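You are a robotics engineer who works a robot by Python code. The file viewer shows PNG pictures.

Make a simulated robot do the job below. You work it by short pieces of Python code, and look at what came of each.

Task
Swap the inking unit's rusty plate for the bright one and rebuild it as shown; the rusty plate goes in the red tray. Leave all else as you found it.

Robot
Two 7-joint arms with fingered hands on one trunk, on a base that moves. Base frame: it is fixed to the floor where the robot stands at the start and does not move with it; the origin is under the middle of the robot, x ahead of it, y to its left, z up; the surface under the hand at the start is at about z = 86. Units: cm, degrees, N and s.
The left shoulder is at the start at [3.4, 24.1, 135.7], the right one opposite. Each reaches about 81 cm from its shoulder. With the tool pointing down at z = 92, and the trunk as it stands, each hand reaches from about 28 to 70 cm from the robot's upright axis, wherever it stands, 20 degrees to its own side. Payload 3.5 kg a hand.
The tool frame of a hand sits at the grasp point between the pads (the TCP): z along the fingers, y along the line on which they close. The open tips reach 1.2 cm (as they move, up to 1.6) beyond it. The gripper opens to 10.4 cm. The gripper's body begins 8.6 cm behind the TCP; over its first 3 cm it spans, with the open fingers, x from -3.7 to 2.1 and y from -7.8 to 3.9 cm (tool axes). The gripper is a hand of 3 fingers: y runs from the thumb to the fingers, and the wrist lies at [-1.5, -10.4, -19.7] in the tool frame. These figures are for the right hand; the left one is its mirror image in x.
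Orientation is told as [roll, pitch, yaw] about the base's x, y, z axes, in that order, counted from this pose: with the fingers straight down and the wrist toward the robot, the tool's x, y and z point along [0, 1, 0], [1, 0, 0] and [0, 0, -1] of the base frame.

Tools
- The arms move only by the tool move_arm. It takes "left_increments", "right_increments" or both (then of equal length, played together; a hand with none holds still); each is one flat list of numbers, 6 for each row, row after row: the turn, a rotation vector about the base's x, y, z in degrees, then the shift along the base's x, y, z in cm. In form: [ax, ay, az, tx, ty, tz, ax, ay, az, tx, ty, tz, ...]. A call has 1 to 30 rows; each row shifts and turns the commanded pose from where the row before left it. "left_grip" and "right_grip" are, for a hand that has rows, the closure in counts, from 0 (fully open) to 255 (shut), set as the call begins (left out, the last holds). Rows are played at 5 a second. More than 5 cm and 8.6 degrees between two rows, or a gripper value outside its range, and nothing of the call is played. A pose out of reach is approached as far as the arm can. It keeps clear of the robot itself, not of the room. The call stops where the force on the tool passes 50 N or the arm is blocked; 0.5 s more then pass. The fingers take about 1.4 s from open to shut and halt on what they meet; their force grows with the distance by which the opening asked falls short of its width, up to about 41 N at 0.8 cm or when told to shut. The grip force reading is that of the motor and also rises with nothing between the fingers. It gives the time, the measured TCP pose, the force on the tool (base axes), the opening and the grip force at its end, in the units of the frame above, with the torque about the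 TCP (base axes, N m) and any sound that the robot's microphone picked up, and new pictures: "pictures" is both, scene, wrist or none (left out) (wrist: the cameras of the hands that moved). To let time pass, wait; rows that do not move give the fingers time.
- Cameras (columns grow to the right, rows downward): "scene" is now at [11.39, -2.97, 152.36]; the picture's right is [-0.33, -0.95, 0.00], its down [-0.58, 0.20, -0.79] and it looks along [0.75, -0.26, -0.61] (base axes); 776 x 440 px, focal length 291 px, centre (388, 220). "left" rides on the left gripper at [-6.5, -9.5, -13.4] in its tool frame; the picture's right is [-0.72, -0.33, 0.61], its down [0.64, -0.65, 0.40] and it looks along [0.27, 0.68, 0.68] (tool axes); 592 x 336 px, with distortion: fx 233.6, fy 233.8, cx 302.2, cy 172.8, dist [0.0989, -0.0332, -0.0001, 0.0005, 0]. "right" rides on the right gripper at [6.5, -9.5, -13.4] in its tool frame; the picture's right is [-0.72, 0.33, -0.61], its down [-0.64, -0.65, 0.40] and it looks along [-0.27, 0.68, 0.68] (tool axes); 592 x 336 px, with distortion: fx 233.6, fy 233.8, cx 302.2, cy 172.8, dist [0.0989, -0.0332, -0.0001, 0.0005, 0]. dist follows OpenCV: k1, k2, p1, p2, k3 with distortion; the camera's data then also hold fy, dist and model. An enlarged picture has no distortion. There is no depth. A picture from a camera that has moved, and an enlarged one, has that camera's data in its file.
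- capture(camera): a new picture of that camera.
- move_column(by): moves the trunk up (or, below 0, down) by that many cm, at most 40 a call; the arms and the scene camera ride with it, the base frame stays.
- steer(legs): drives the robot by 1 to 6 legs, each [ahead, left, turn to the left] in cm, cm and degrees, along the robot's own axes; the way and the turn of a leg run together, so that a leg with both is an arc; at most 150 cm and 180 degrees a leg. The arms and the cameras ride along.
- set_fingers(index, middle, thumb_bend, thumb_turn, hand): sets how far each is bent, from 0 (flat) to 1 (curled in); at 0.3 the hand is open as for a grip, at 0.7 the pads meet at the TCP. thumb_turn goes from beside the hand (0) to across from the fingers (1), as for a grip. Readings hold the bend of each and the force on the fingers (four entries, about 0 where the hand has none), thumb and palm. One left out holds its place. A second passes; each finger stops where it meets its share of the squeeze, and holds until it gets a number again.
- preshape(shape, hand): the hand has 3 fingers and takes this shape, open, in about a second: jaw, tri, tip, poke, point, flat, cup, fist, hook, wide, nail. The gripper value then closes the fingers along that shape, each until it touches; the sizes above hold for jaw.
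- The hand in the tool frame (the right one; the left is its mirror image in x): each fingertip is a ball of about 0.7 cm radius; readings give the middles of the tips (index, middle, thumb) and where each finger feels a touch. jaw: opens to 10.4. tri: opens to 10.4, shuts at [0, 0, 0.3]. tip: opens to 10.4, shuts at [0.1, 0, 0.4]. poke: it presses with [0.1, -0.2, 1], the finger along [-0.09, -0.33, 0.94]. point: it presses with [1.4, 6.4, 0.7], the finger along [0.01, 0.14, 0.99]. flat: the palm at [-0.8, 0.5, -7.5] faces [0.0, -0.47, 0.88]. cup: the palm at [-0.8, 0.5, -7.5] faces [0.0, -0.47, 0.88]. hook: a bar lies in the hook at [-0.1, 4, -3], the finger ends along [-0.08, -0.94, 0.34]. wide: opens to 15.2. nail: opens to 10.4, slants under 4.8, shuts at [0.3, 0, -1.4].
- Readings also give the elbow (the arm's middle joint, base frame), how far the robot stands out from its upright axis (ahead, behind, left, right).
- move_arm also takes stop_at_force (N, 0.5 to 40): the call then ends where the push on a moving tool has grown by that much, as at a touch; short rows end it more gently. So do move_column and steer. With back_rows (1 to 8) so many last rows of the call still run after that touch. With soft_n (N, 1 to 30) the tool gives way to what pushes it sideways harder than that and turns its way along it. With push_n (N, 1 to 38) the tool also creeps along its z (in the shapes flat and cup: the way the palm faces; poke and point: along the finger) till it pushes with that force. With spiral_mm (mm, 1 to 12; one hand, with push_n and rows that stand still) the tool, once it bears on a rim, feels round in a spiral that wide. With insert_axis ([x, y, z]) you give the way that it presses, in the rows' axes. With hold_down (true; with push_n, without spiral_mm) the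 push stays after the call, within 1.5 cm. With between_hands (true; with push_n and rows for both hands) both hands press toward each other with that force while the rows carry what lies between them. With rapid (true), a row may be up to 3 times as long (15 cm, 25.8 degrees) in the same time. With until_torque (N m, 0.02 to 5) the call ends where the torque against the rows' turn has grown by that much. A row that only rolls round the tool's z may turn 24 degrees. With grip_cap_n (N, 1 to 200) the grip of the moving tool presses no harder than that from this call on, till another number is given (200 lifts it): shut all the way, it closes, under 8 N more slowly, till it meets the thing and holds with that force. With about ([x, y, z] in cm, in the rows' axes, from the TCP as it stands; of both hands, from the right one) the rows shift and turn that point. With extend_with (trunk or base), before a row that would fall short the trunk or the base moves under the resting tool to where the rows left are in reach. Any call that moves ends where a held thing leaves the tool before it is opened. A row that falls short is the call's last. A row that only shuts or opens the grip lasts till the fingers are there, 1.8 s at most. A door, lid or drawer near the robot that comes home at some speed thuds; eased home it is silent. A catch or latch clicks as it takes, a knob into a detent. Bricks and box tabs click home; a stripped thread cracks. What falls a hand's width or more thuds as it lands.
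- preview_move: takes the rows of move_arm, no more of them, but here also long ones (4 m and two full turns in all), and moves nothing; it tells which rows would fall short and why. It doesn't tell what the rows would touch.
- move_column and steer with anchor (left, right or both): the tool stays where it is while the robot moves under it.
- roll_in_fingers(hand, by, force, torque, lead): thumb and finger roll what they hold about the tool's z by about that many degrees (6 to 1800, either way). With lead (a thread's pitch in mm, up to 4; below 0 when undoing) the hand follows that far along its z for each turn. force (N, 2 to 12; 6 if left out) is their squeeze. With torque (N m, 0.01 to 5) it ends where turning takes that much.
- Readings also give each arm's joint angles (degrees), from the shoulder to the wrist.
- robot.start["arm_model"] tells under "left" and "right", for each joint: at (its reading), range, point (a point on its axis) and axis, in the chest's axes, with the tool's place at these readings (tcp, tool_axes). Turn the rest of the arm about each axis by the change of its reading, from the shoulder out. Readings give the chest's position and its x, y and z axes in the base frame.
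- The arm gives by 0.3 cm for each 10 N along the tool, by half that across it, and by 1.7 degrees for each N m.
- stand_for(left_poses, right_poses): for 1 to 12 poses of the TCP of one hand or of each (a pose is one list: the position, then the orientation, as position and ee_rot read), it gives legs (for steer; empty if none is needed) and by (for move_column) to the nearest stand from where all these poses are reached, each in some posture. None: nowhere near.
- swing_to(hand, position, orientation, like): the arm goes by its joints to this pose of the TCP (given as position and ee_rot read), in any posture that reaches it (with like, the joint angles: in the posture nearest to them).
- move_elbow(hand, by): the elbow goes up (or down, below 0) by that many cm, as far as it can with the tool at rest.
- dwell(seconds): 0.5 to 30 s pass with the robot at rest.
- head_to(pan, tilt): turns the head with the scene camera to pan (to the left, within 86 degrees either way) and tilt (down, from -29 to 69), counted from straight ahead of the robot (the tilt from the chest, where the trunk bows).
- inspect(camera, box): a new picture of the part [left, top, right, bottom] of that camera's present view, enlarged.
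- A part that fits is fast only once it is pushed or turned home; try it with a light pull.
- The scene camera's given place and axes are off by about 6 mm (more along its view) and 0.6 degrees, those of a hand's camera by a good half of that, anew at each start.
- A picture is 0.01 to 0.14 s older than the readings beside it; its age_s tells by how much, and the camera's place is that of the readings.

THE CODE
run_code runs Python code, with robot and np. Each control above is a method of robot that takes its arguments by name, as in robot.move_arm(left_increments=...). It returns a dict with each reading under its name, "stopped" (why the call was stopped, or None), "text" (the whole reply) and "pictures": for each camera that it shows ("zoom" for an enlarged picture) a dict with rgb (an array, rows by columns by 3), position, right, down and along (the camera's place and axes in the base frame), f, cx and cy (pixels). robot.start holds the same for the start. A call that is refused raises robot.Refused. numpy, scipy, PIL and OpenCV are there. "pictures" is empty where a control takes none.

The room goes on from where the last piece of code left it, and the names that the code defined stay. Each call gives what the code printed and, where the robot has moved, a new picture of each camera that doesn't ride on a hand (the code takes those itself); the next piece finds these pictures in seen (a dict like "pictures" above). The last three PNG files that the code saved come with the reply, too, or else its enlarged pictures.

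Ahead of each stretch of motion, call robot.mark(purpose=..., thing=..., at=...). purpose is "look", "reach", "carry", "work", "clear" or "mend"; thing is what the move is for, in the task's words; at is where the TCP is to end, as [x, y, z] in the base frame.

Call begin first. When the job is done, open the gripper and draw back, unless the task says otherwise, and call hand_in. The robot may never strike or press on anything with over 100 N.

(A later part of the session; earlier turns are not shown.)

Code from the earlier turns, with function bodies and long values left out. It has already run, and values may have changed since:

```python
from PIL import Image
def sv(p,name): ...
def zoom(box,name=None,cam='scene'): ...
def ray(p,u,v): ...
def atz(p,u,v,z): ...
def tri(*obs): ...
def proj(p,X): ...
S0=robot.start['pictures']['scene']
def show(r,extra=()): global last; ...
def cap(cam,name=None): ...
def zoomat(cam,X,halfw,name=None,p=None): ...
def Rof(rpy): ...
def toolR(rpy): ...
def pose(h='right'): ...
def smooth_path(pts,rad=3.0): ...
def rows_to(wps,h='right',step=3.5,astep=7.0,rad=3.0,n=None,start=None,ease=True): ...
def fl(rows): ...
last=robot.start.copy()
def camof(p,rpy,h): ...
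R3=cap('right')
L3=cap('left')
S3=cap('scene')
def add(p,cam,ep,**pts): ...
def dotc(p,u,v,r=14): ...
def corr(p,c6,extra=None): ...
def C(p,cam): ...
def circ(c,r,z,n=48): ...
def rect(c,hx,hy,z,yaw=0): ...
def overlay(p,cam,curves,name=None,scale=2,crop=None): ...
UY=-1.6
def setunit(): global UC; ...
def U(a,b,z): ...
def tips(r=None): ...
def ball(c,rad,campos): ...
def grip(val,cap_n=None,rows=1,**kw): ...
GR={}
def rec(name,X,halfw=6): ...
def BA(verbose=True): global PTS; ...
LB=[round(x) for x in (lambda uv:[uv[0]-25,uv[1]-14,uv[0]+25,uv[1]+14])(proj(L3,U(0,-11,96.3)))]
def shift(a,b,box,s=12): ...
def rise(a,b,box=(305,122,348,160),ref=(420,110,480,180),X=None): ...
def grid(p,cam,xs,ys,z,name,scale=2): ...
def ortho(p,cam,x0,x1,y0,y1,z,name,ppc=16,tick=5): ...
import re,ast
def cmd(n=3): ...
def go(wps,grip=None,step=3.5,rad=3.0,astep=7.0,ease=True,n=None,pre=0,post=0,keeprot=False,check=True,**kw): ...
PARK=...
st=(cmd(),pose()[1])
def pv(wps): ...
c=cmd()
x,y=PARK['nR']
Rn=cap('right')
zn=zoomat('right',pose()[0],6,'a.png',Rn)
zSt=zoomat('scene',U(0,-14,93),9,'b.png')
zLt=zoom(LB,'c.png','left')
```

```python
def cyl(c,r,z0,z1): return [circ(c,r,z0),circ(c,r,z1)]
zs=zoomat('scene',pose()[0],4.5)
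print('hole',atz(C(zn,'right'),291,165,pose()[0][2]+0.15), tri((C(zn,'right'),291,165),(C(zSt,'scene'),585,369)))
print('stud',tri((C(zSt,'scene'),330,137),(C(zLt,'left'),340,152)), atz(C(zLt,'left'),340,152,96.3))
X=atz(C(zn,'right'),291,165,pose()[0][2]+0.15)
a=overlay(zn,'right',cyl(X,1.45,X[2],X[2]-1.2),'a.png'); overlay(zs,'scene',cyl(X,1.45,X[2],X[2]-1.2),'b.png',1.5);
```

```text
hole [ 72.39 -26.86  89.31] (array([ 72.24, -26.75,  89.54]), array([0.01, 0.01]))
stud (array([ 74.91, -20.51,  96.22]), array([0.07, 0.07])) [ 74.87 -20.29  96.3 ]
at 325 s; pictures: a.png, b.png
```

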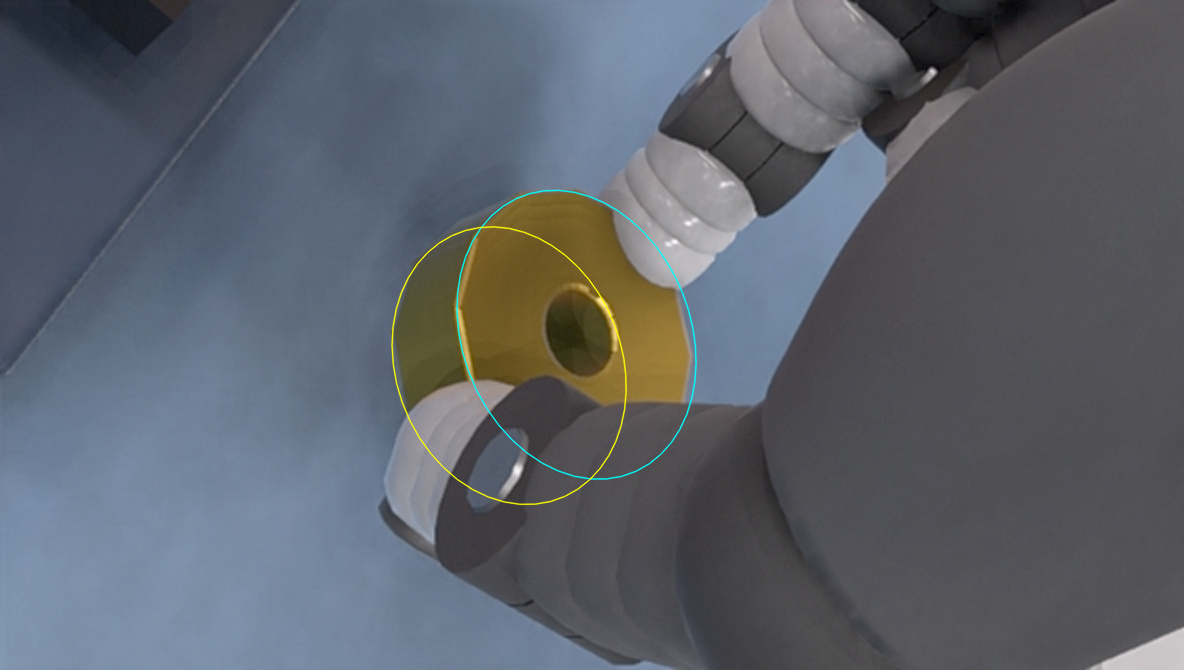

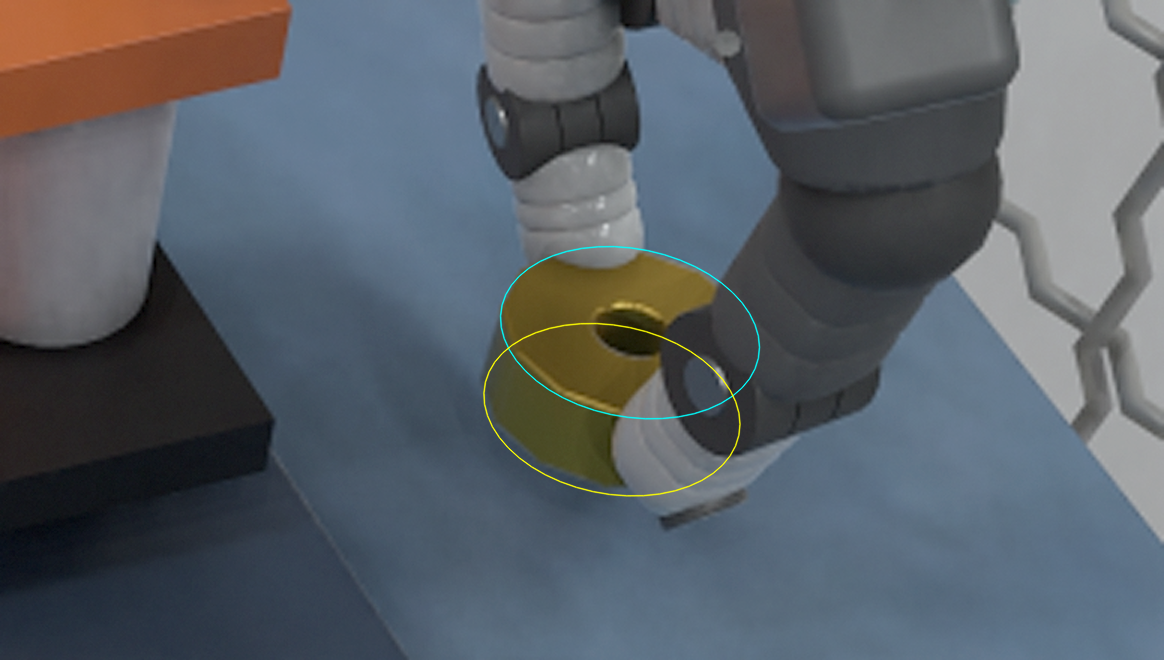

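```python
def down(dz,f=2.5,step=0.2,**kw):
    n=int(np.ceil(abs(dz)/step)); r=robot.move_arm(right_increments=[0,0,0,0,0,-dz/n]*n,stop_at_force=f,**kw); show(r); return r
r=down(1.7,3,0.2,grip_cap_n=8)
print(cmd()); zn2=zoomat('right',pose()[0],6,'a.png')
```

```text
t: 327.1 | stopped: stopped in row 9 (right hand): the force on the tool changed by as much as was asked; the commanded pose now lies on the row's line, as far along as the tool got | position: [72.44, -27.33, 87.88] | ee_rot: [0.1, -0.1, 0.2] | contact_force: [0.9, -0.2, 0.6] | moment: [-0.01, 0.0, 0.0] | opening: 2.17 | grip_force: 7.7 | finger forces: [8.3, 0.1, 0.0, 0.0, 8.1, 0.0] | fingertips: [[-0.06, 1.7, 0.38], [-0.98, -0.16, -5.78], [0.09, -2.08, 0.3]] | joint angles: [43.5, 31.1, -17.2, 56.4, 38.1, -55.1, -5.6] | elbow: [34.16, -25.21, 108.91]
   >> right joints allow a turn about the tool's z of: [80.0, -30.0]
   >> stopped in row 9 (right hand): the force on the tool changed by as much as was asked; the commanded pose now lies on the row's line, as far along as the tool got
[ 72.45 -27.21  87.8 ]
at 327 s; pictures: scene, a.png
```

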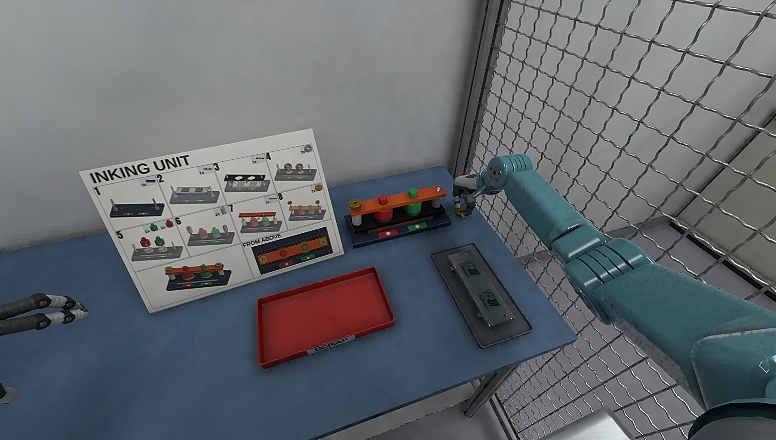

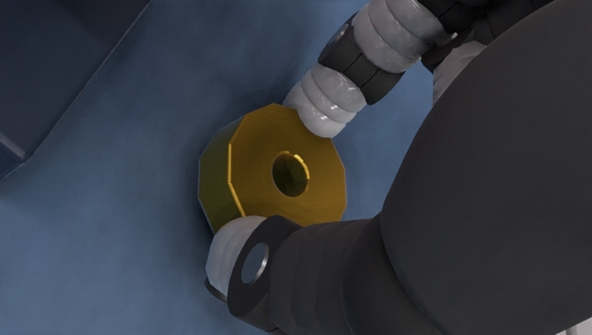

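```python
PK={'nR':(cmd(),0)}
print('top right',tri((C(S0,'scene'),264,187),(C(S3,'scene'),312.5,129)))
print('bot right',tri((C(S0,'scene'),290.5,293),(C(S3,'scene'),343,252.5)))
print('top left',tri((C(S0,'scene'),65,222),(C(S3,'scene'),79,172)))
print('back foot',atz(C(R3,'right'),130,55,86.4),atz(C(R3,'right'),52,89,86.4))
```

```text
top right (array([ 83.86,   7.23, 112.66]), array([0., 0.]))
bot right (array([70.34,  6.77, 85.66]), array([0.24, 0.24]))
top left (array([ 82.93,  49.52, 112.26]), array([0.04, 0.04]))
back foot [79.88  7.33 86.4 ] [69.61  6.91 86.4 ]
at 327 s; pictures: scene
```

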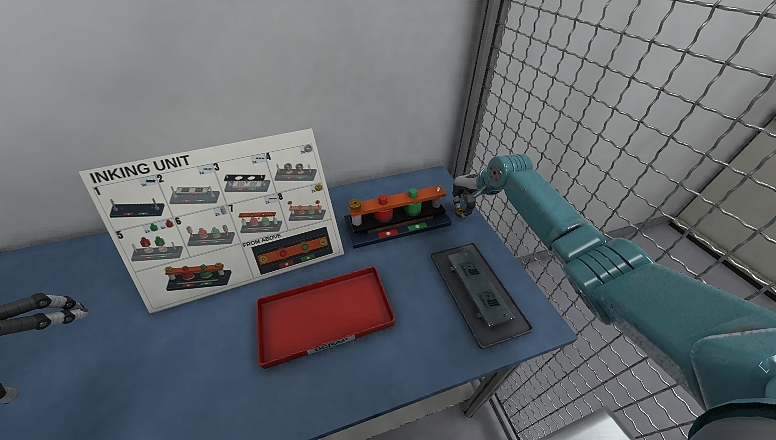

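```python
robot.mark(purpose='clear',thing='right nut',at=[72.45,-27.2,92])
r=grip(160,rows=1)
zp=zoomat('right',pose()[0],6,'a.png'); print('parked nR',atz(C(zp,'right'),*proj(C(zp,'right'),pose()[0]),88.0))
GR['nR_park']=dict(z=zp,cmd=cmd(),pose=pose())
c=cmd(); X=PTS['nL']
robot.mark(purpose='reach',thing='left nut',at=[X[0],X[1],96.5])
r=go([([c[0],c[1],101],0),([X[0],X[1]-0.04,101.5],5),([X[0],X[1]-0.04,98.6],5)],rad=3)
R6=cap('right'); z6=zoomat('right',X,5,'b.png',R6); zoomat('scene',[72.4,-27,87.5],5,'c.png');
```

```text
t: 328.5 | stopped: None | position: [72.44, -27.32, 87.83] | ee_rot: [0.1, 0.0, 0.2] | contact_force: [0.2, 0.5, 0.8] | moment: [0.03, 0.01, -0.01] | opening: 4.05 | grip_force: 0.1 | finger forces: [0.0, 0.1, 0.0, 0.0, 0.0, 0.0] | fingertips: [[-0.06, 2.7, 0.45], [-0.92, -0.4, -4.75], [0.0, -2.77, 0.31]] | joint angles: [43.5, 31.1, -17.2, 56.3, 38.1, -55.1, -5.6] | elbow: [34.16, -25.21, 108.91]
   >> right joints allow a turn about the tool's z of: [80.0, -30.0]
parked nR [ 72.32 -27.23  88.  ]
t: 332.1 | stopped: None | position: [75.59, 1.54, 98.52] | ee_rot: [-0.2, 0.2, 4.6] | contact_force: [0.1, -0.3, 0.2] | moment: [-0.01, 0.0, -0.01] | opening: 4.05 | grip_force: 0.1 | finger forces: [0.0, 0.0, 0.0, 0.0, 0.1, 0.1] | fingertips: [[-0.06, 2.7, 0.45], [-0.8, -0.4, -4.74], [0.0, -2.77, 0.31]] | joint angles: [56.5, 7.3, -33.0, 68.0, 17.0, -76.4, 23.3] | elbow: [40.83, -12.47, 111.06]
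   >> right joints allow a turn about the tool's z of: [60.0, -60.0]
at 332 s; pictures: scene, a.png, b.png, c.png
```

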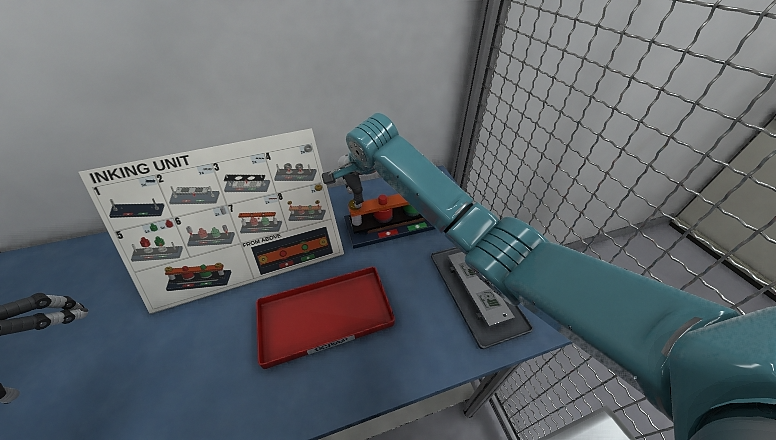

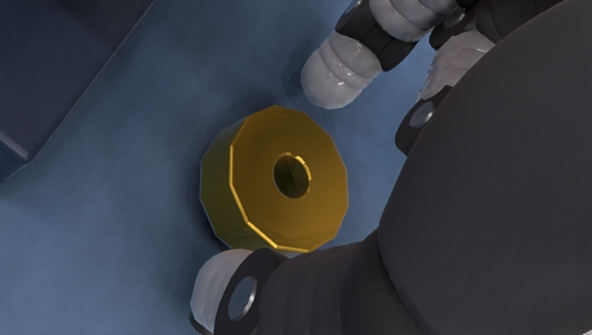

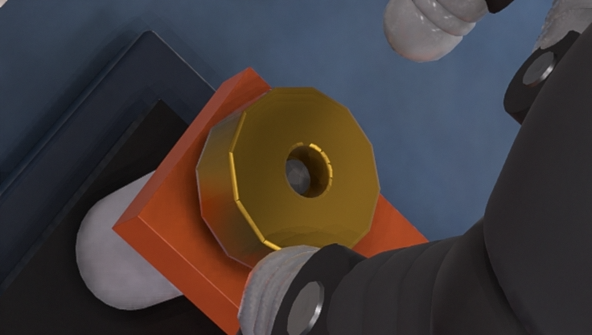

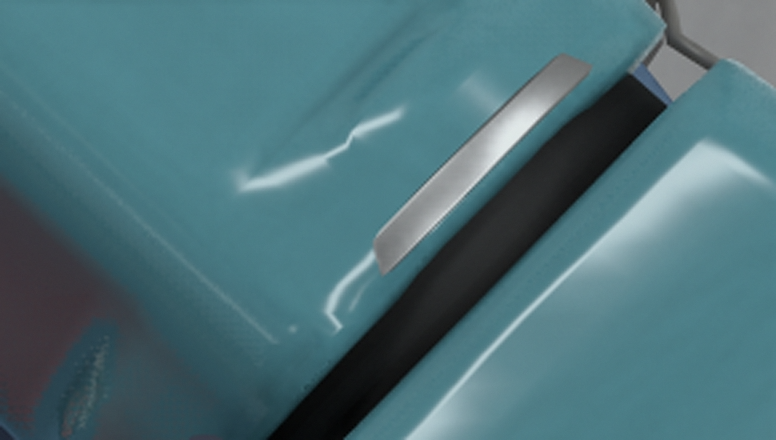

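```python
def rel(p,u,v,dz,tcp=None):
    """offset (base axes) from the TCP of a point seen at u,v that lies dz above the TCP"""
    t=pose()[0] if tcp is None else tcp
    return atz(C(p,'right'),u,v,t[2]+dz)-t
c=cmd(); o=rel(z6,310,170,96.66-c[2]); print(c,o,c+o)
print('parked nR', GR['nR_park']['cmd']+rel(zp,293,176,0.15,GR['nR_park']['pose'][0]))
PK['nR']=GR['nR_park']['cmd']+rel(zp,293,176,0.15,GR['nR_park']['pose'][0])
N=c+o; NL=N.copy()
r=go([([N[0]+0.03,N[1]-0.02,96.45],5)],step=1.0,stop_at_force=5)
LB2=[round(x) for x in (lambda uv:[uv[0]-25,uv[1]-14,uv[0]+25,uv[1]+14])(proj(L3,U(0,11,96.3)))]
zLa2=zoom(LB2,'b.png','left'); z7=zoomat('right',X,5,'a.png')
if not r['stopped']:
    robot.mark(purpose='work',thing='left nut',at=[N[0],N[1],97.1])
    r=robot.roll_in_fingers(hand='right',by=-1800,lead=-1.25); show(r); zoom(LB2,'c.png','left')
```

```text
[75.51  1.42 98.57] [ 0.18 -0.1  -1.91] [75.68  1.32 96.66]
parked nR [ 72.2  -26.98  87.99]
t: 333.4 | stopped: None | position: [75.82, 1.39, 96.3] | ee_rot: [0.0, -0.3, 5.1] | contact_force: [-0.3, -0.4, -0.4] | moment: [0.03, -0.01, 0.03] | opening: 4.05 | grip_force: 0.0 | finger forces: [0.1, 0.0, 0.1, 0.1, 0.1, 0.0] | fingertips: [[-0.06, 2.7, 0.45], [-0.85, -0.36, -4.81], [0.0, -2.77, 0.31]] | joint angles: [54.7, 7.4, -33.1, 66.2, 16.7, -72.3, 22.6] | elbow: [40.49, -12.54, 110.23]
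   >> right joints allow a turn about the tool's z of: [60.0, -60.0]
t: 398.8 | stopped: None | position: [75.66, 1.46, 96.8] | ee_rot: [-0.6, -0.2, 45.0] | contact_force: [0.6, 1.1, -1.4] | moment: [-0.01, 0.0, 0.01] | opening: 3.48 | grip_force: 0.1 | finger forces: [0.0, 0.0, 0.1, 0.0, 0.0, 0.0] | fingertips: [[0.01, 2.41, 0.42], [-0.74, -0.37, -4.73], [0.01, -2.5, 0.31]] | joint angles: [61.4, 9.9, -31.4, 52.3, 48.7, -68.1, -29.0] | elbow: [42.3, -14.03, 113.39]
   >> fingers rolled: -400.0
   >> strokes: 7
at 399 s; pictures: scene, b.png, a.png, c.png
```

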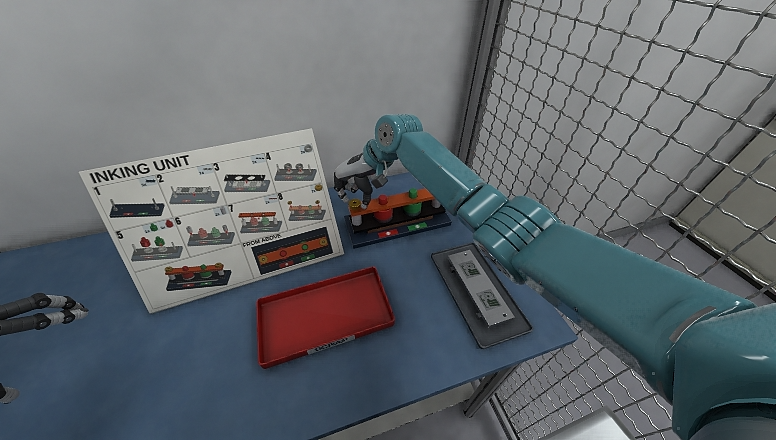

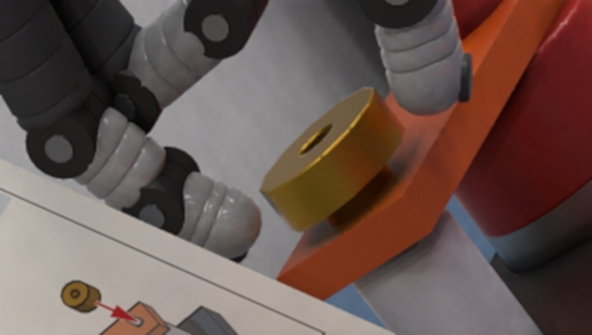

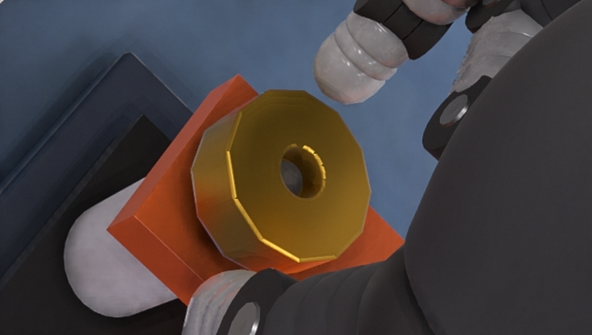

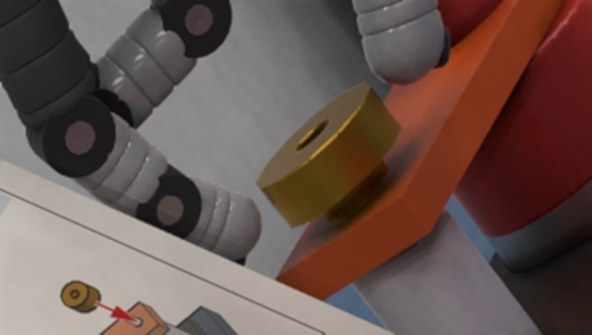

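```python
zc=zoomat('scene',[77,4,99],12,'a.png'); S=cap('scene')
print(shift(S3,S,(285,120,318,170),6),shift(S3,S,(260,262,400,330),6),shift(S3,S,(75,165,130,230),6))
zoomat('right',[78,5,100],9,'b.png'); print(cmd())
```

```text
(array([0.01, 0.01]), np.float32(0.9980435)) (array([0.03, 0.01]), np.float32(0.9866208)) (array([ 0.01, -0.02]), np.float32(0.9991305))
[75.64  1.54 96.79]
at 399 s; pictures: scene, a.png, b.png
```

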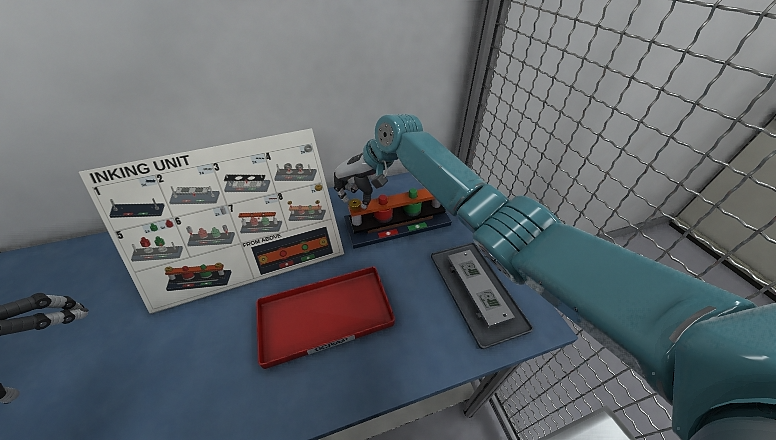

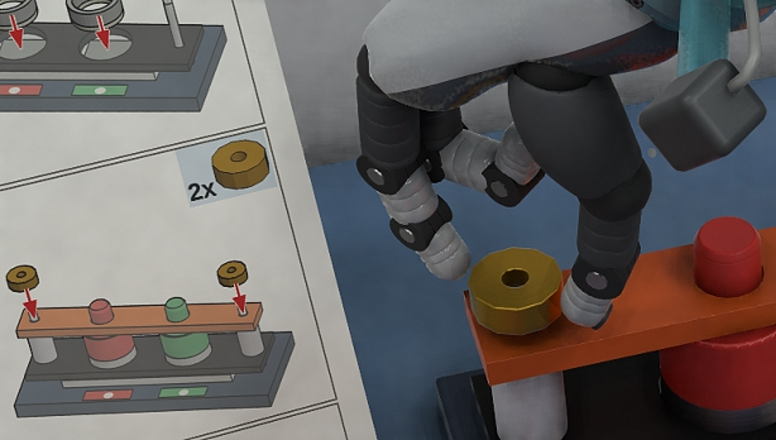

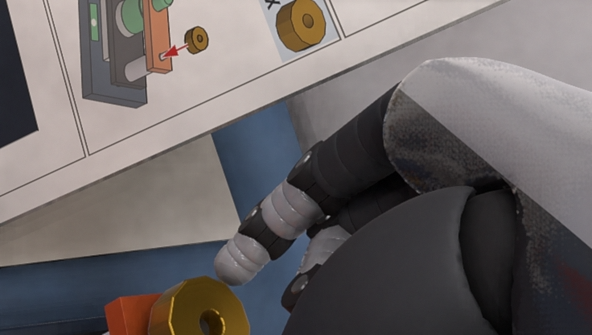

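```python
def rise2(b): return rise(zLa2,b,(292,118,340,160),(380,190,470,270),PTS['nL'])
r=robot.roll_in_fingers(hand='right',by=-1800,lead=-1.25); show(r); z=zoom(LB2,'c.png','left'); print(rise2(z),cmd())
```

```text
t: 465.1 | stopped: None | position: [75.49, 1.62, 96.94] | ee_rot: [-0.6, -0.6, 44.5] | contact_force: [-0.3, -1.2, -1.0] | moment: [0.01, 0.01, -0.01] | opening: 3.65 | grip_force: 0.1 | finger forces: [0.0, 0.0, 0.0, 0.1, 0.1, 0.1] | fingertips: [[0.0, 2.51, 0.43], [-0.89, -0.41, -4.71], [0.12, -2.6, 0.29]] | joint angles: [60.8, 10.3, -31.4, 53.9, 48.3, -68.1, -27.8] | elbow: [42.16, -13.81, 112.85]
   >> fingers rolled: -360.0
   >> strokes: 6
(np.float64(0.22862400021099177), np.float32(0.9692712)) [75.48  1.59 96.9 ]
at 465 s; pictures: scene, c.png
```

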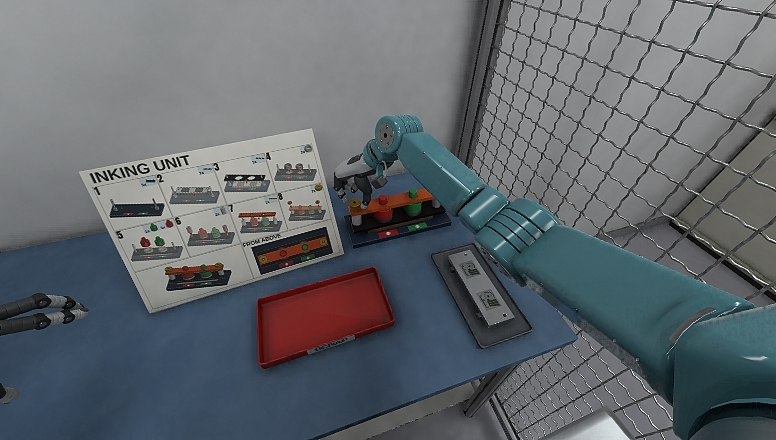

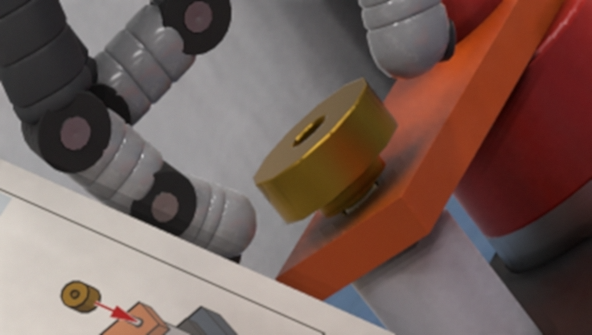

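```python
r=robot.roll_in_fingers(hand='right',by=-1800,lead=-1.0); show(r); z=zoom(LB2,'c.png','left'); print(rise2(z),cmd())
```

```text
t: 528.9 | stopped: None | position: [75.55, 1.56, 97.13] | ee_rot: [-0.5, -1.0, 44.3] | contact_force: [0.0, -1.2, 0.9] | moment: [-0.01, 0.01, -0.01] | opening: 3.36 | grip_force: 0.1 | finger forces: [0.0, 0.0, 0.0, 0.0, 0.1, 0.0] | fingertips: [[0.04, 2.62, 0.47], [-0.93, -0.39, -4.79], [-0.07, -2.61, 0.25]] | joint angles: [60.5, 9.7, -29.7, 53.8, 47.2, -68.5, -28.4] | elbow: [42.03, -13.96, 112.91]
   >> fingers rolled: -360.0
   >> strokes: 6
(np.float64(0.3432235108619412), np.float32(0.96154386)) [75.59  1.63 97.07]
at 529 s; pictures: scene, c.png
```

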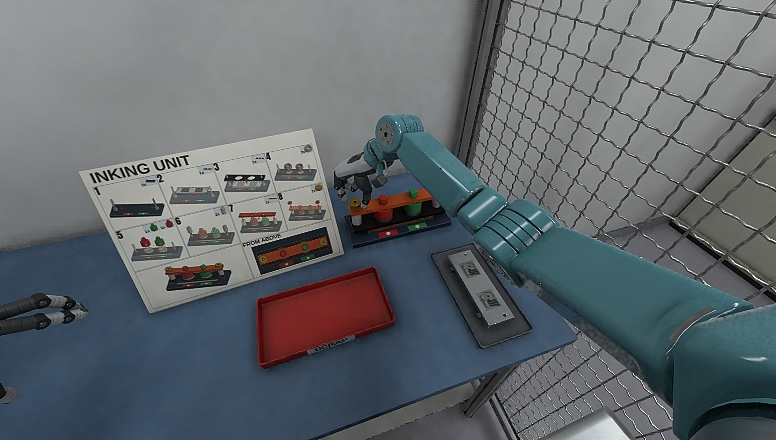

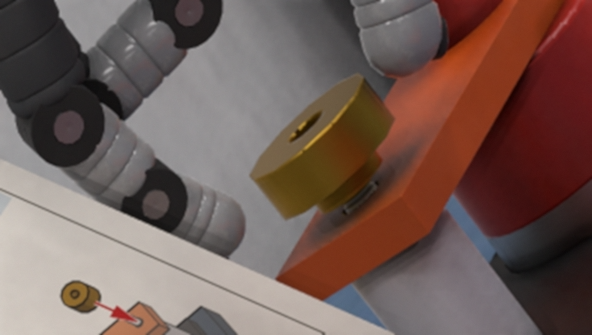

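```python
r=go([([75.58,1.52,96.75],44)],n=1)
r=robot.roll_in_fingers(hand='right',by=-1800,lead=-1.2); show(r); z=zoom(LB2,'c.png','left'); print(rise2(z),cmd())
```

```text
t: 529.5 | stopped: None | position: [75.6, 1.51, 96.7] | ee_rot: [-0.2, -0.1, 44.3] | contact_force: [-0.2, 0.1, -0.1] | moment: [0.02, 0.04, 0.0] | opening: 3.36 | grip_force: 0.0 | finger forces: [0.1, 0.0, 0.0, 0.0, 0.0, 0.1] | fingertips: [[0.04, 2.62, 0.47], [-0.93, -0.39, -4.79], [-0.07, -2.61, 0.25]] | joint angles: [61.3, 9.2, -29.9, 52.0, 47.2, -68.8, -28.7] | elbow: [42.16, -13.53, 113.19]
   >> right joints allow a turn about the tool's z of: [100.0, -20.0]
t: 599.5 | stopped: None | position: [75.47, 1.55, 97.13] | ee_rot: [-0.9, 0.3, 44.0] | contact_force: [0.7, 0.8, -0.6] | moment: [-0.02, 0.0, -0.01] | opening: 2.82 | grip_force: 0.2 | finger forces: [0.3, 0.1, 0.1, 0.0, 0.3, 0.0] | fingertips: [[-0.06, 2.1, 0.38], [-0.96, -0.25, -5.97], [0.03, -2.08, 0.32]] | joint angles: [60.8, 9.1, -29.3, 53.4, 45.6, -69.6, -27.9] | elbow: [42.06, -13.53, 113.05]
   >> fingers rolled: -420.0
   >> strokes: 7
(np.float64(0.4511669458427559), np.float32(0.9531981)) [75.48  1.43 96.97]
at 600 s; pictures: scene, c.png
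```

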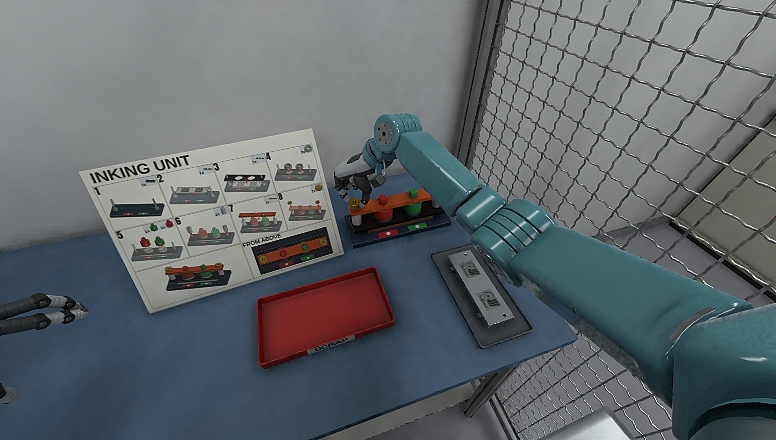

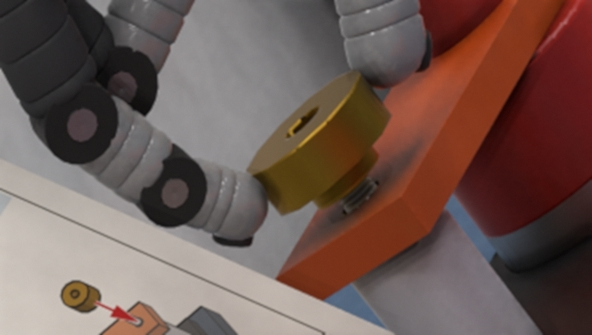

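```python
r=robot.roll_in_fingers(hand='right',by=-1800,lead=-1.2); show(r); z=zoom(LB2,'c.png','left'); print(rise2(z),cmd())
z8=zoomat('right',pose()[0],5,'a.png')
```

```text
t: 620.8 | stopped: it has come off its thread and is still held | position: [75.66, 1.57, 97.67] | ee_rot: [-0.7, 0.2, 44.0] | contact_force: [0.4, -0.1, -0.2] | moment: [0.01, -0.02, 0.02] | opening: 2.32 | grip_force: 9.5 | finger forces: [7.7, 0.1, 0.0, 0.0, 7.7, 0.0] | fingertips: [[0.07, 1.81, 0.45], [-0.88, -0.31, -5.86], [0.11, -2.07, 0.32]] | joint angles: [61.5, 8.9, -28.9, 53.1, 45.5, -70.2, -27.9] | elbow: [42.52, -13.59, 113.46]
   >> fingers rolled: -120.0
   >> strokes: 2
   >> stopped: it has come off its thread and is still held
(np.float64(1.02263127382403), np.float32(0.96258193)) [75.71  1.54 97.6 ]
at 621 s; pictures: scene, c.png, a.png
```

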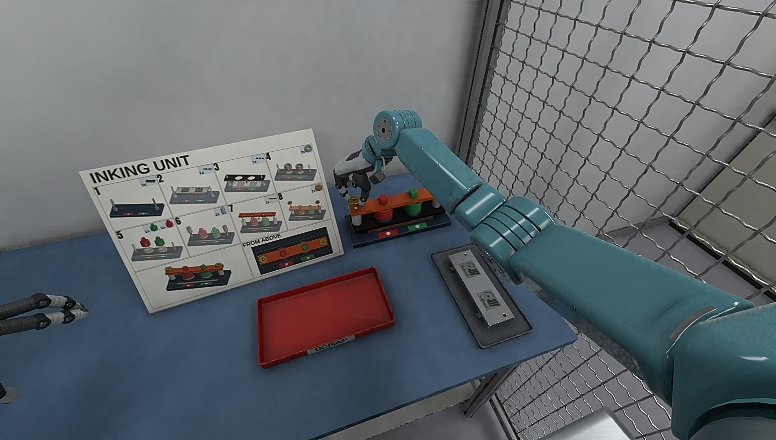

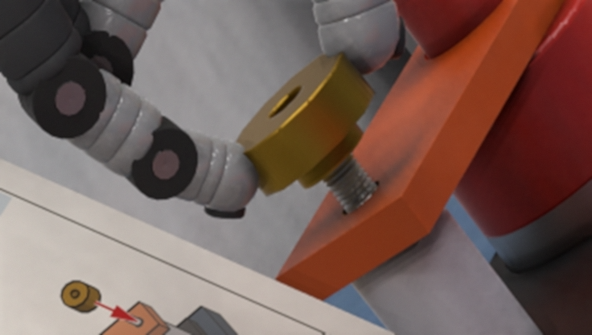

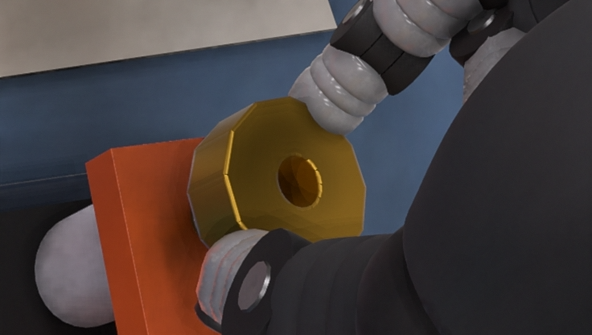

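```python
c=cmd(); x,y=65.9,-27.0
robot.mark(purpose='carry',thing='left nut',at=[x,y,87.8])
r=go([([c[0],c[1],100.8],None),([x+1,y+2,100],2),([x,y,95],0),([x,y,88.6],0)],rad=2.0,grip_cap_n=8)
r=down(1.2,3,0.2)
zn2=zoomat('right',pose()[0],6,'a.png'); print(cmd())
```

```text
t: 624.6 | stopped: None | position: [65.71, -27.05, 88.62] | ee_rot: [0.0, 0.2, 0.3] | contact_force: [0.2, 0.7, -0.8] | moment: [0.02, -0.04, -0.02] | opening: 2.27 | grip_force: 7.6 | finger forces: [7.4, 0.0, 0.0, 0.0, 7.3, 0.0] | fingertips: [[0.0, 1.79, 0.41], [-0.85, -0.16, -5.92], [0.03, -2.07, 0.27]] | joint angles: [26.2, 35.8, -8.0, 81.4, 36.1, -63.4, 1.1] | elbow: [27.68, -27.18, 105.68]
   >> right joints allow a turn about the tool's z of: [120.0, -60.0]
t: 626.6 | stopped: stopped in row 6 (right hand): the force on the tool changed by as much as was asked; the commanded pose now lies on the row's line, as far along as the tool got | position: [65.93, -26.99, 87.77] | ee_rot: [0.0, 0.1, 0.3] | contact_force: [-0.2, 0.1, 1.3] | moment: [-0.02, -0.01, -0.05] | opening: 2.32 | grip_force: 8.0 | finger forces: [6.8, 0.0, 0.0, 0.1, 7.1, 0.1] | fingertips: [[0.08, 1.83, 0.32], [-0.85, -0.16, -5.92], [0.03, -2.07, 0.27]] | joint angles: [26.2, 35.2, -8.3, 79.9, 35.8, -61.9, 0.6] | elbow: [27.8, -27.24, 105.78]
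   >> right joints allow a turn about the tool's z of: [120.0, -60.0]
   >> stopped in row 6 (right hand): the force on the tool changed by as much as was asked; the commanded pose now lies on the row's line, as far along as the tool got
[ 65.84 -27.01  87.63]
at 627 s; pictures: scene, a.png
```

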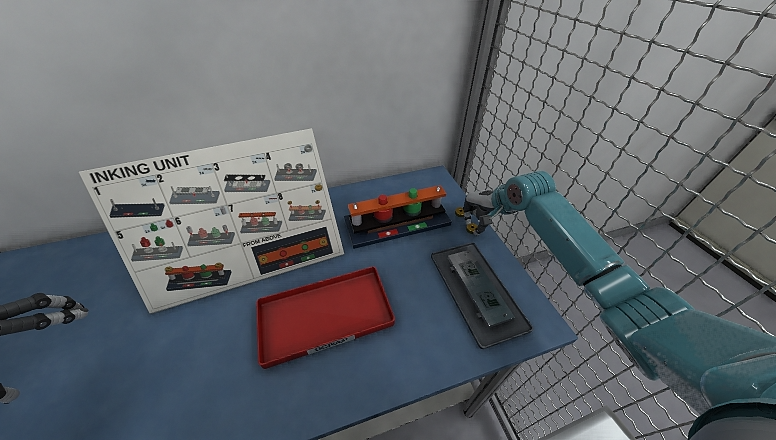

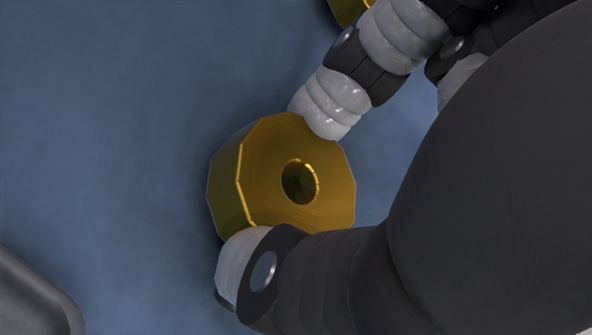

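```python
robot.mark(purpose='clear',thing='left nut',at=[65.85,-27,92])
r=grip(162); zp=zoomat('right',pose()[0],6,'a.png'); GR['nL_park']=dict(z=zp,cmd=cmd(),pose=pose())
c=cmd(); setunit(); X=U(0,0.1,0)
robot.mark(purpose='reach',thing='orange bar',at=[X[0],X[1],95])
r=go([([c[0],c[1],97],0),([71,-18,101.5],UY),([X[0],X[1],100.5],UY)],rad=3)
r=robot.preshape(shape='jaw',hand='right')
r=go([([X[0],X[1],97.3],UY)],grip=115,step=1.5)
R9=cap('right','b.png'); z9=zoomat('right',U(0,4,95),11,'c.png',R9)
```

```text
t: 628.0 | stopped: None | position: [65.94, -26.98, 87.73] | ee_rot: [0.0, 0.2, 0.3] | contact_force: [-1.2, 0.0, 0.2] | moment: [-0.01, 0.0, -0.01] | opening: 3.86 | grip_force: 0.0 | finger forces: [0.0, 0.0, 0.0, 0.0, 0.0, 0.0] | fingertips: [[-0.02, 2.62, 0.35], [-0.94, -0.36, -4.81], [0.05, -2.76, 0.3]] | joint angles: [26.2, 35.2, -8.3, 79.8, 35.9, -61.8, 0.6] | elbow: [27.6, -27.2, 105.74]
   >> right joints allow a turn about the tool's z of: [120.0, -60.0]
t: 630.7 | stopped: None | position: [75.3, -9.56, 100.64] | ee_rot: [-0.1, 0.0, -1.7] | contact_force: [0.8, 0.0, 0.2] | moment: [0.01, 0.02, 0.02] | opening: 3.89 | grip_force: 0.1 | finger forces: [0.0, 0.0, 0.0, 0.0, 0.1, 0.0] | fingertips: [[-0.02, 2.62, 0.35], [-0.94, -0.27, -4.7], [0.05, -2.76, 0.3]] | joint angles: [53.8, 16.9, -24.1, 74.7, 19.5, -80.6, 19.3] | elbow: [39.71, -17.67, 110.59]
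   >> right joints allow a turn about the tool's z of: [80.0, -60.0]
t: 632.7 | stopped: None | position: [73.17, -9.54, 98.92] | ee_rot: [-0.1, 0.0, -1.7] | contact_force: [0.4, 0.1, -0.2] | moment: [0.02, 0.0, 0.0] | opening: 6.11 | grip_force: 4.9 | finger forces: [0.1, 0.1, 0.0, 0.1, 0.0, 0.1] | fingertips: [[0.56, 3.78, 0.37], [-1.09, 3.69, 0.38], [-0.08, -3.8, 0.24]] | joint angles: [48.7, 18.6, -23.7, 81.1, 19.1, -81.3, 20.9] | elbow: [37.74, -18.66, 108.65]
   >> right joints allow a turn about the tool's z of: [90.0, -70.0]
at 633 s; pictures: scene, a.png, b.png, c.png
```

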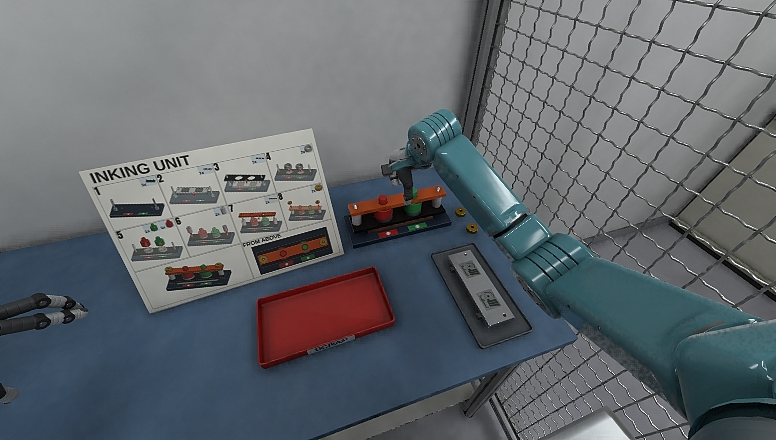

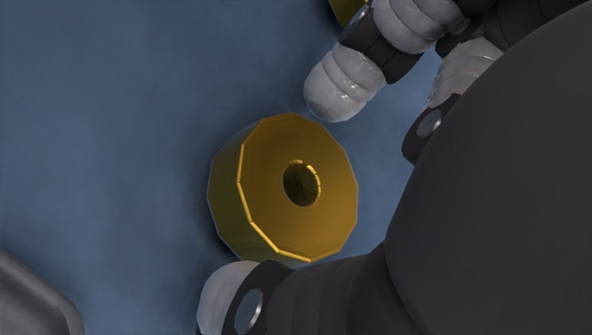

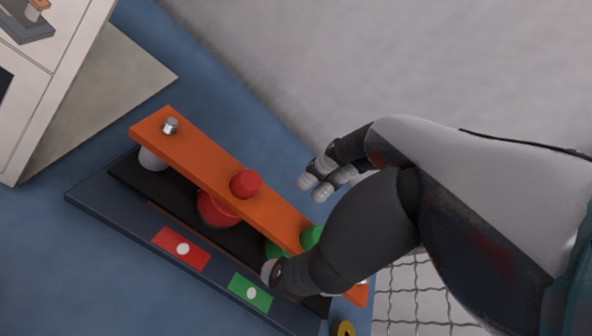

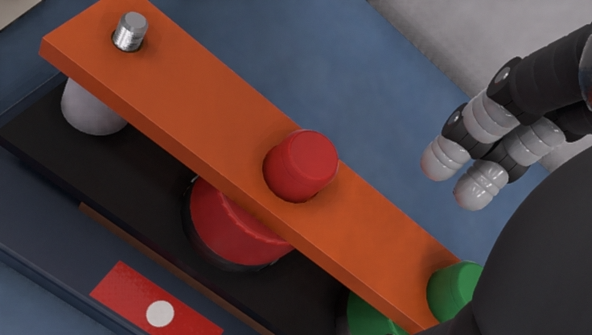

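```python
_cmd=cmd
def cmd(n=3):
    c=_cmd(n); assert np.abs(c-pose()[0]).max()<0.9,(c,pose()); return c
def shape(s):
    r=robot.preshape(shape=s,hand='right'); show(r); return r
PK['nL']=GR['nL_park']['cmd']+rel(GR['nL_park']['z'],302,184,0.3,GR['nL_park']['pose'][0]); print(PK)
q=C(z9,'right'); print('stud L',atz(q,135,22,96.25),'red top',atz(q,311,155,96.7),'rd',atz(q,*dotc(z9,160,314,20),88.03),PTS['rd'])
add(z9,'right',1,rd=dotc(z9,160,314,20))
X=U(0,0.1,0); print(X)
r=go([([X[0],X[1],97.3],UY),([X[0],X[1],95.0],UY)],step=1.2,rad=1.2,stop_at_force=5)
if not r['stopped']:
    r=grip(255,14); print(r['right_touch'],cmd())
    Rb=cap('right','b.png'); GR['bar']=dict(cmd=cmd(),pose=pose(),full=Rb,z=zoomat('right',U(0,6,95),9,'a.png',Rb))
    zoomat('left',U(0,0,93),14,'c.png')
```

```text
{'nR': array([ 72.2 , -26.98,  87.99]), 'nL': array([ 65.5 , -26.87,  87.96])}
stud L [75.45  1.4  96.25] red top [75.19 -5.49 96.7 ] rd [70.86 -5.45 88.03] [70.97 -5.41 88.03]
[75.22 -9.39  0.  ]
t: 635.1 | stopped: None | position: [75.27, -9.58, 95.07] | ee_rot: [-0.1, 0.1, -1.7] | contact_force: [-0.2, -1.0, -0.8] | moment: [0.02, 0.01, 0.02] | opening: 5.67 | grip_force: 0.0 | finger forces: [0.0, 0.1, 0.0, 0.0, 0.0, 0.0] | fingertips: [[0.57, 3.6, 0.44], [-1.11, 3.51, 0.37], [0.06, -3.62, 0.25]] | joint angles: [49.4, 16.3, -24.7, 70.7, 17.9, -72.6, 19.2] | elbow: [38.31, -17.71, 108.68]
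   >> right joints allow a turn about the tool's z of: [70.0, -60.0]
t: 637.1 | stopped: None | position: [75.33, -9.45, 95.0] | ee_rot: [-0.1, 0.0, -1.7] | contact_force: [2.5, -0.4, -0.4] | moment: [0.02, -0.05, -0.04] | opening: 2.82 | grip_force: 14.1 | finger forces: [9.7, 5.2, 0.0, 0.1, 13.0, 0.1] | fingertips: [[0.75, 2.06, 0.46], [-1.17, 2.2, 0.43], [0.01, -2.37, 0.36]] | joint angles: [49.4, 16.3, -24.7, 70.7, 17.8, -72.5, 19.2] | elbow: [38.6, -17.41, 108.88]
   >> right joints allow a turn about the tool's z of: [70.0, -60.0]
[[0.67, 1.71, 0.36], [-1.1, 1.77, 0.43], [0.0, -1.93, 0.27]] [75.21 -9.43 95.05]
at 637 s; pictures: scene, b.png, a.png, c.png
```

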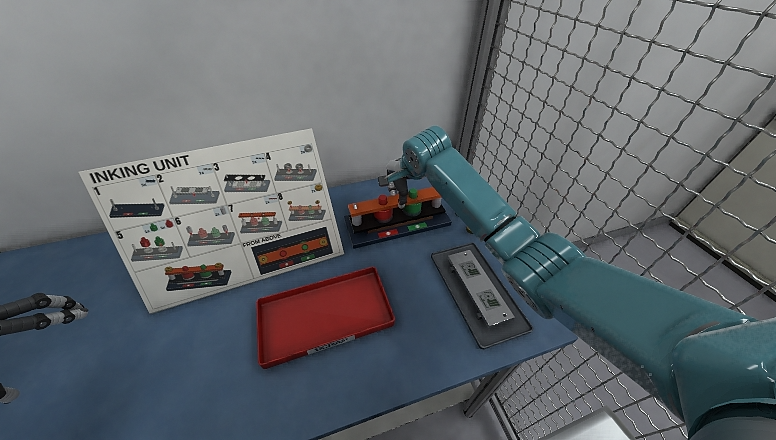

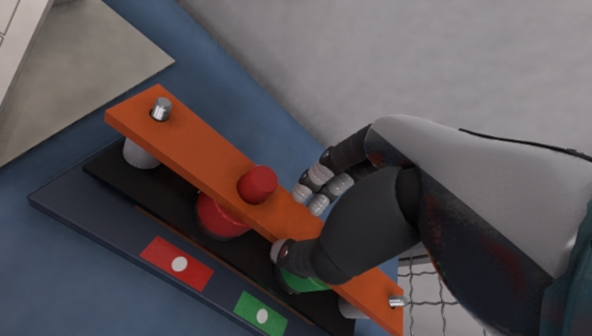

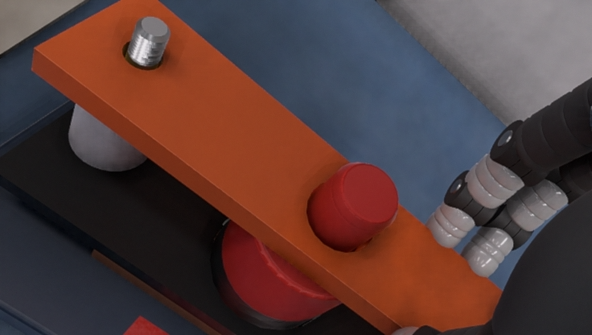

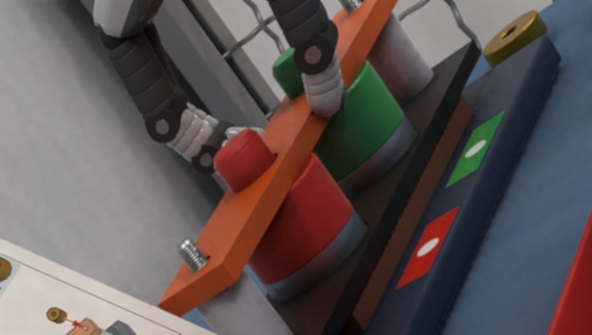

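```python
BL=[115,75,215,135]; BR=[355,272,445,330]
GR['bar']['zl']=zoom(BL,None,'right'); GR['bar']['zr']=zoom(BR,None,'right')
robot.mark(purpose='carry',thing='orange bar',at=[75.2,-9.4,99])
r=down(-3.6,9,0.4)
zl=zoom(BL,None,'right'); zr=zoom(BR,None,'right')
Image.fromarray(np.vstack([np.hstack([GR['bar']['zl']['rgb'],GR['bar']['zr']['rgb']]),np.hstack([zl['rgb'],zr['rgb']])])).save('a.png')
zoomat('left',U(0,0,94),15,'c.png');
```

```text
t: 639.2 | stopped: None | position: [75.37, -9.4, 98.56] | ee_rot: [0.0, 0.0, -1.7] | contact_force: [-1.3, 0.6, -2.7] | moment: [-0.02, 0.01, -0.01] | opening: 2.75 | grip_force: 14.4 | finger forces: [9.0, 4.8, 0.0, 0.1, 13.8, 0.1] | fingertips: [[0.75, 2.06, 0.46], [-1.17, 2.2, 0.43], [-0.06, -2.53, 0.29]] | joint angles: [52.0, 16.6, -24.1, 73.5, 18.7, -77.8, 19.1] | elbow: [39.02, -17.58, 109.83]
   >> right joints allow a turn about the tool's z of: [80.0, -60.0]
at 639 s; pictures: scene, a.png, c.png
```

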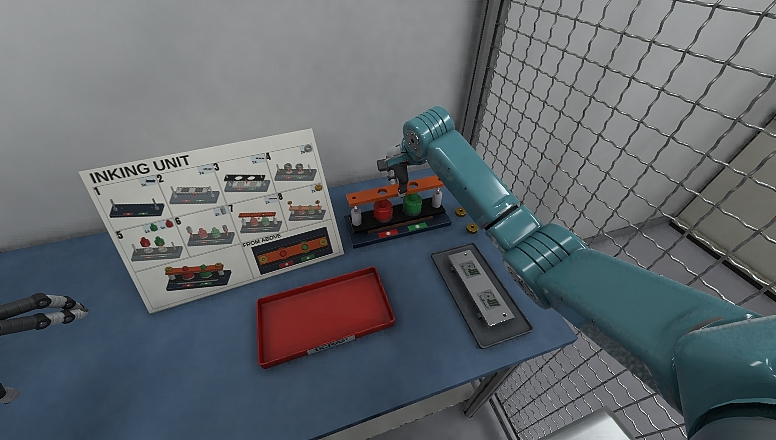

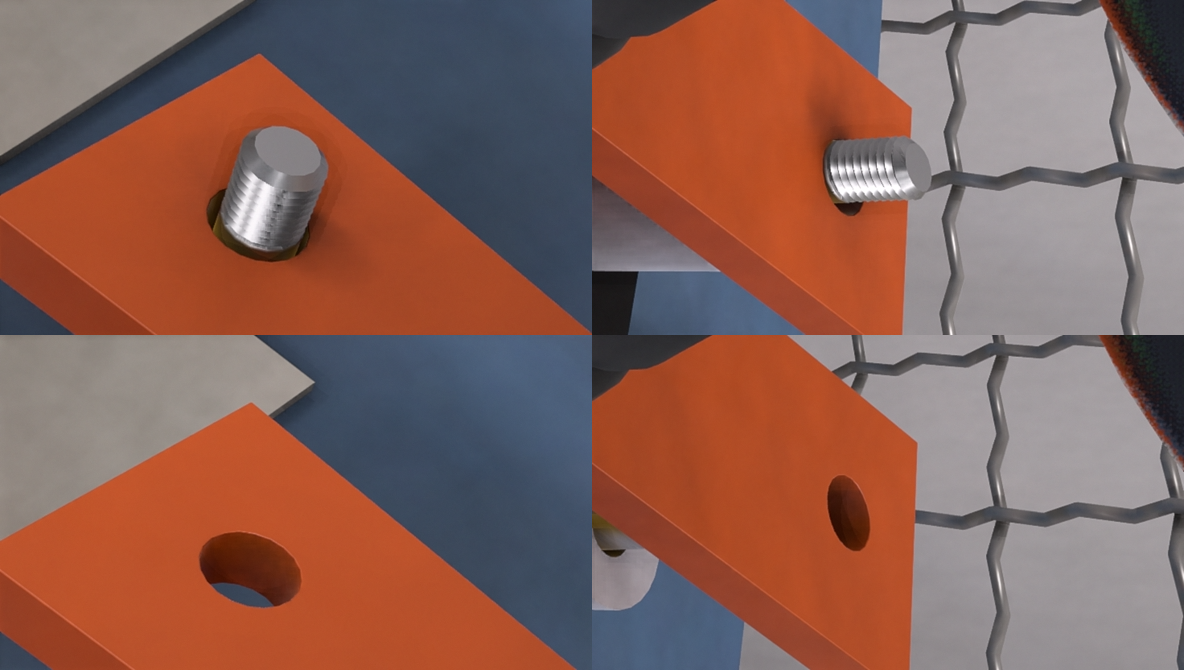

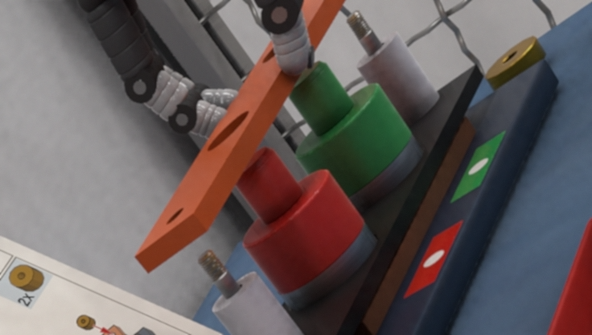

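```python
Sx=cap('scene'); ZU0=zoomat('scene',U(0,0,92),16,None,Sx)
c=cmd(); BP=np.array([50.5,33.0])
robot.mark(purpose='carry',thing='orange bar',at=[BP[0],BP[1],87.4])
r=go([([c[0],c[1],100.3],None),([63,1,100],25),([54,20,97],72),([BP[0],BP[1],93],90),([BP[0],BP[1],88.6],90)],rad=4)
Rb=cap('right','a.png'); zoomat('scene',pose()[0],17,'b.png');
```

```text
t: 644.6 | stopped: None | position: [50.54, 33.01, 88.61] | ee_rot: [0.1, -0.2, 90.1] | contact_force: [-0.3, -0.1, -2.7] | moment: [0.0, 0.02, 0.02] | opening: 2.72 | grip_force: 13.9 | finger forces: [8.9, 4.7, 0.0, 0.1, 13.6, 0.0] | fingertips: [[0.75, 2.06, 0.46], [-1.17, 2.2, 0.43], [-0.06, -2.53, 0.29]] | joint angles: [58.4, -9.3, -77.6, 62.6, 66.5, -54.2, -27.1] | elbow: [39.67, -2.39, 111.01]
   >> right joints allow a turn about the tool's z of: [70.0, -30.0]
at 645 s; pictures: scene, a.png, b.png
```

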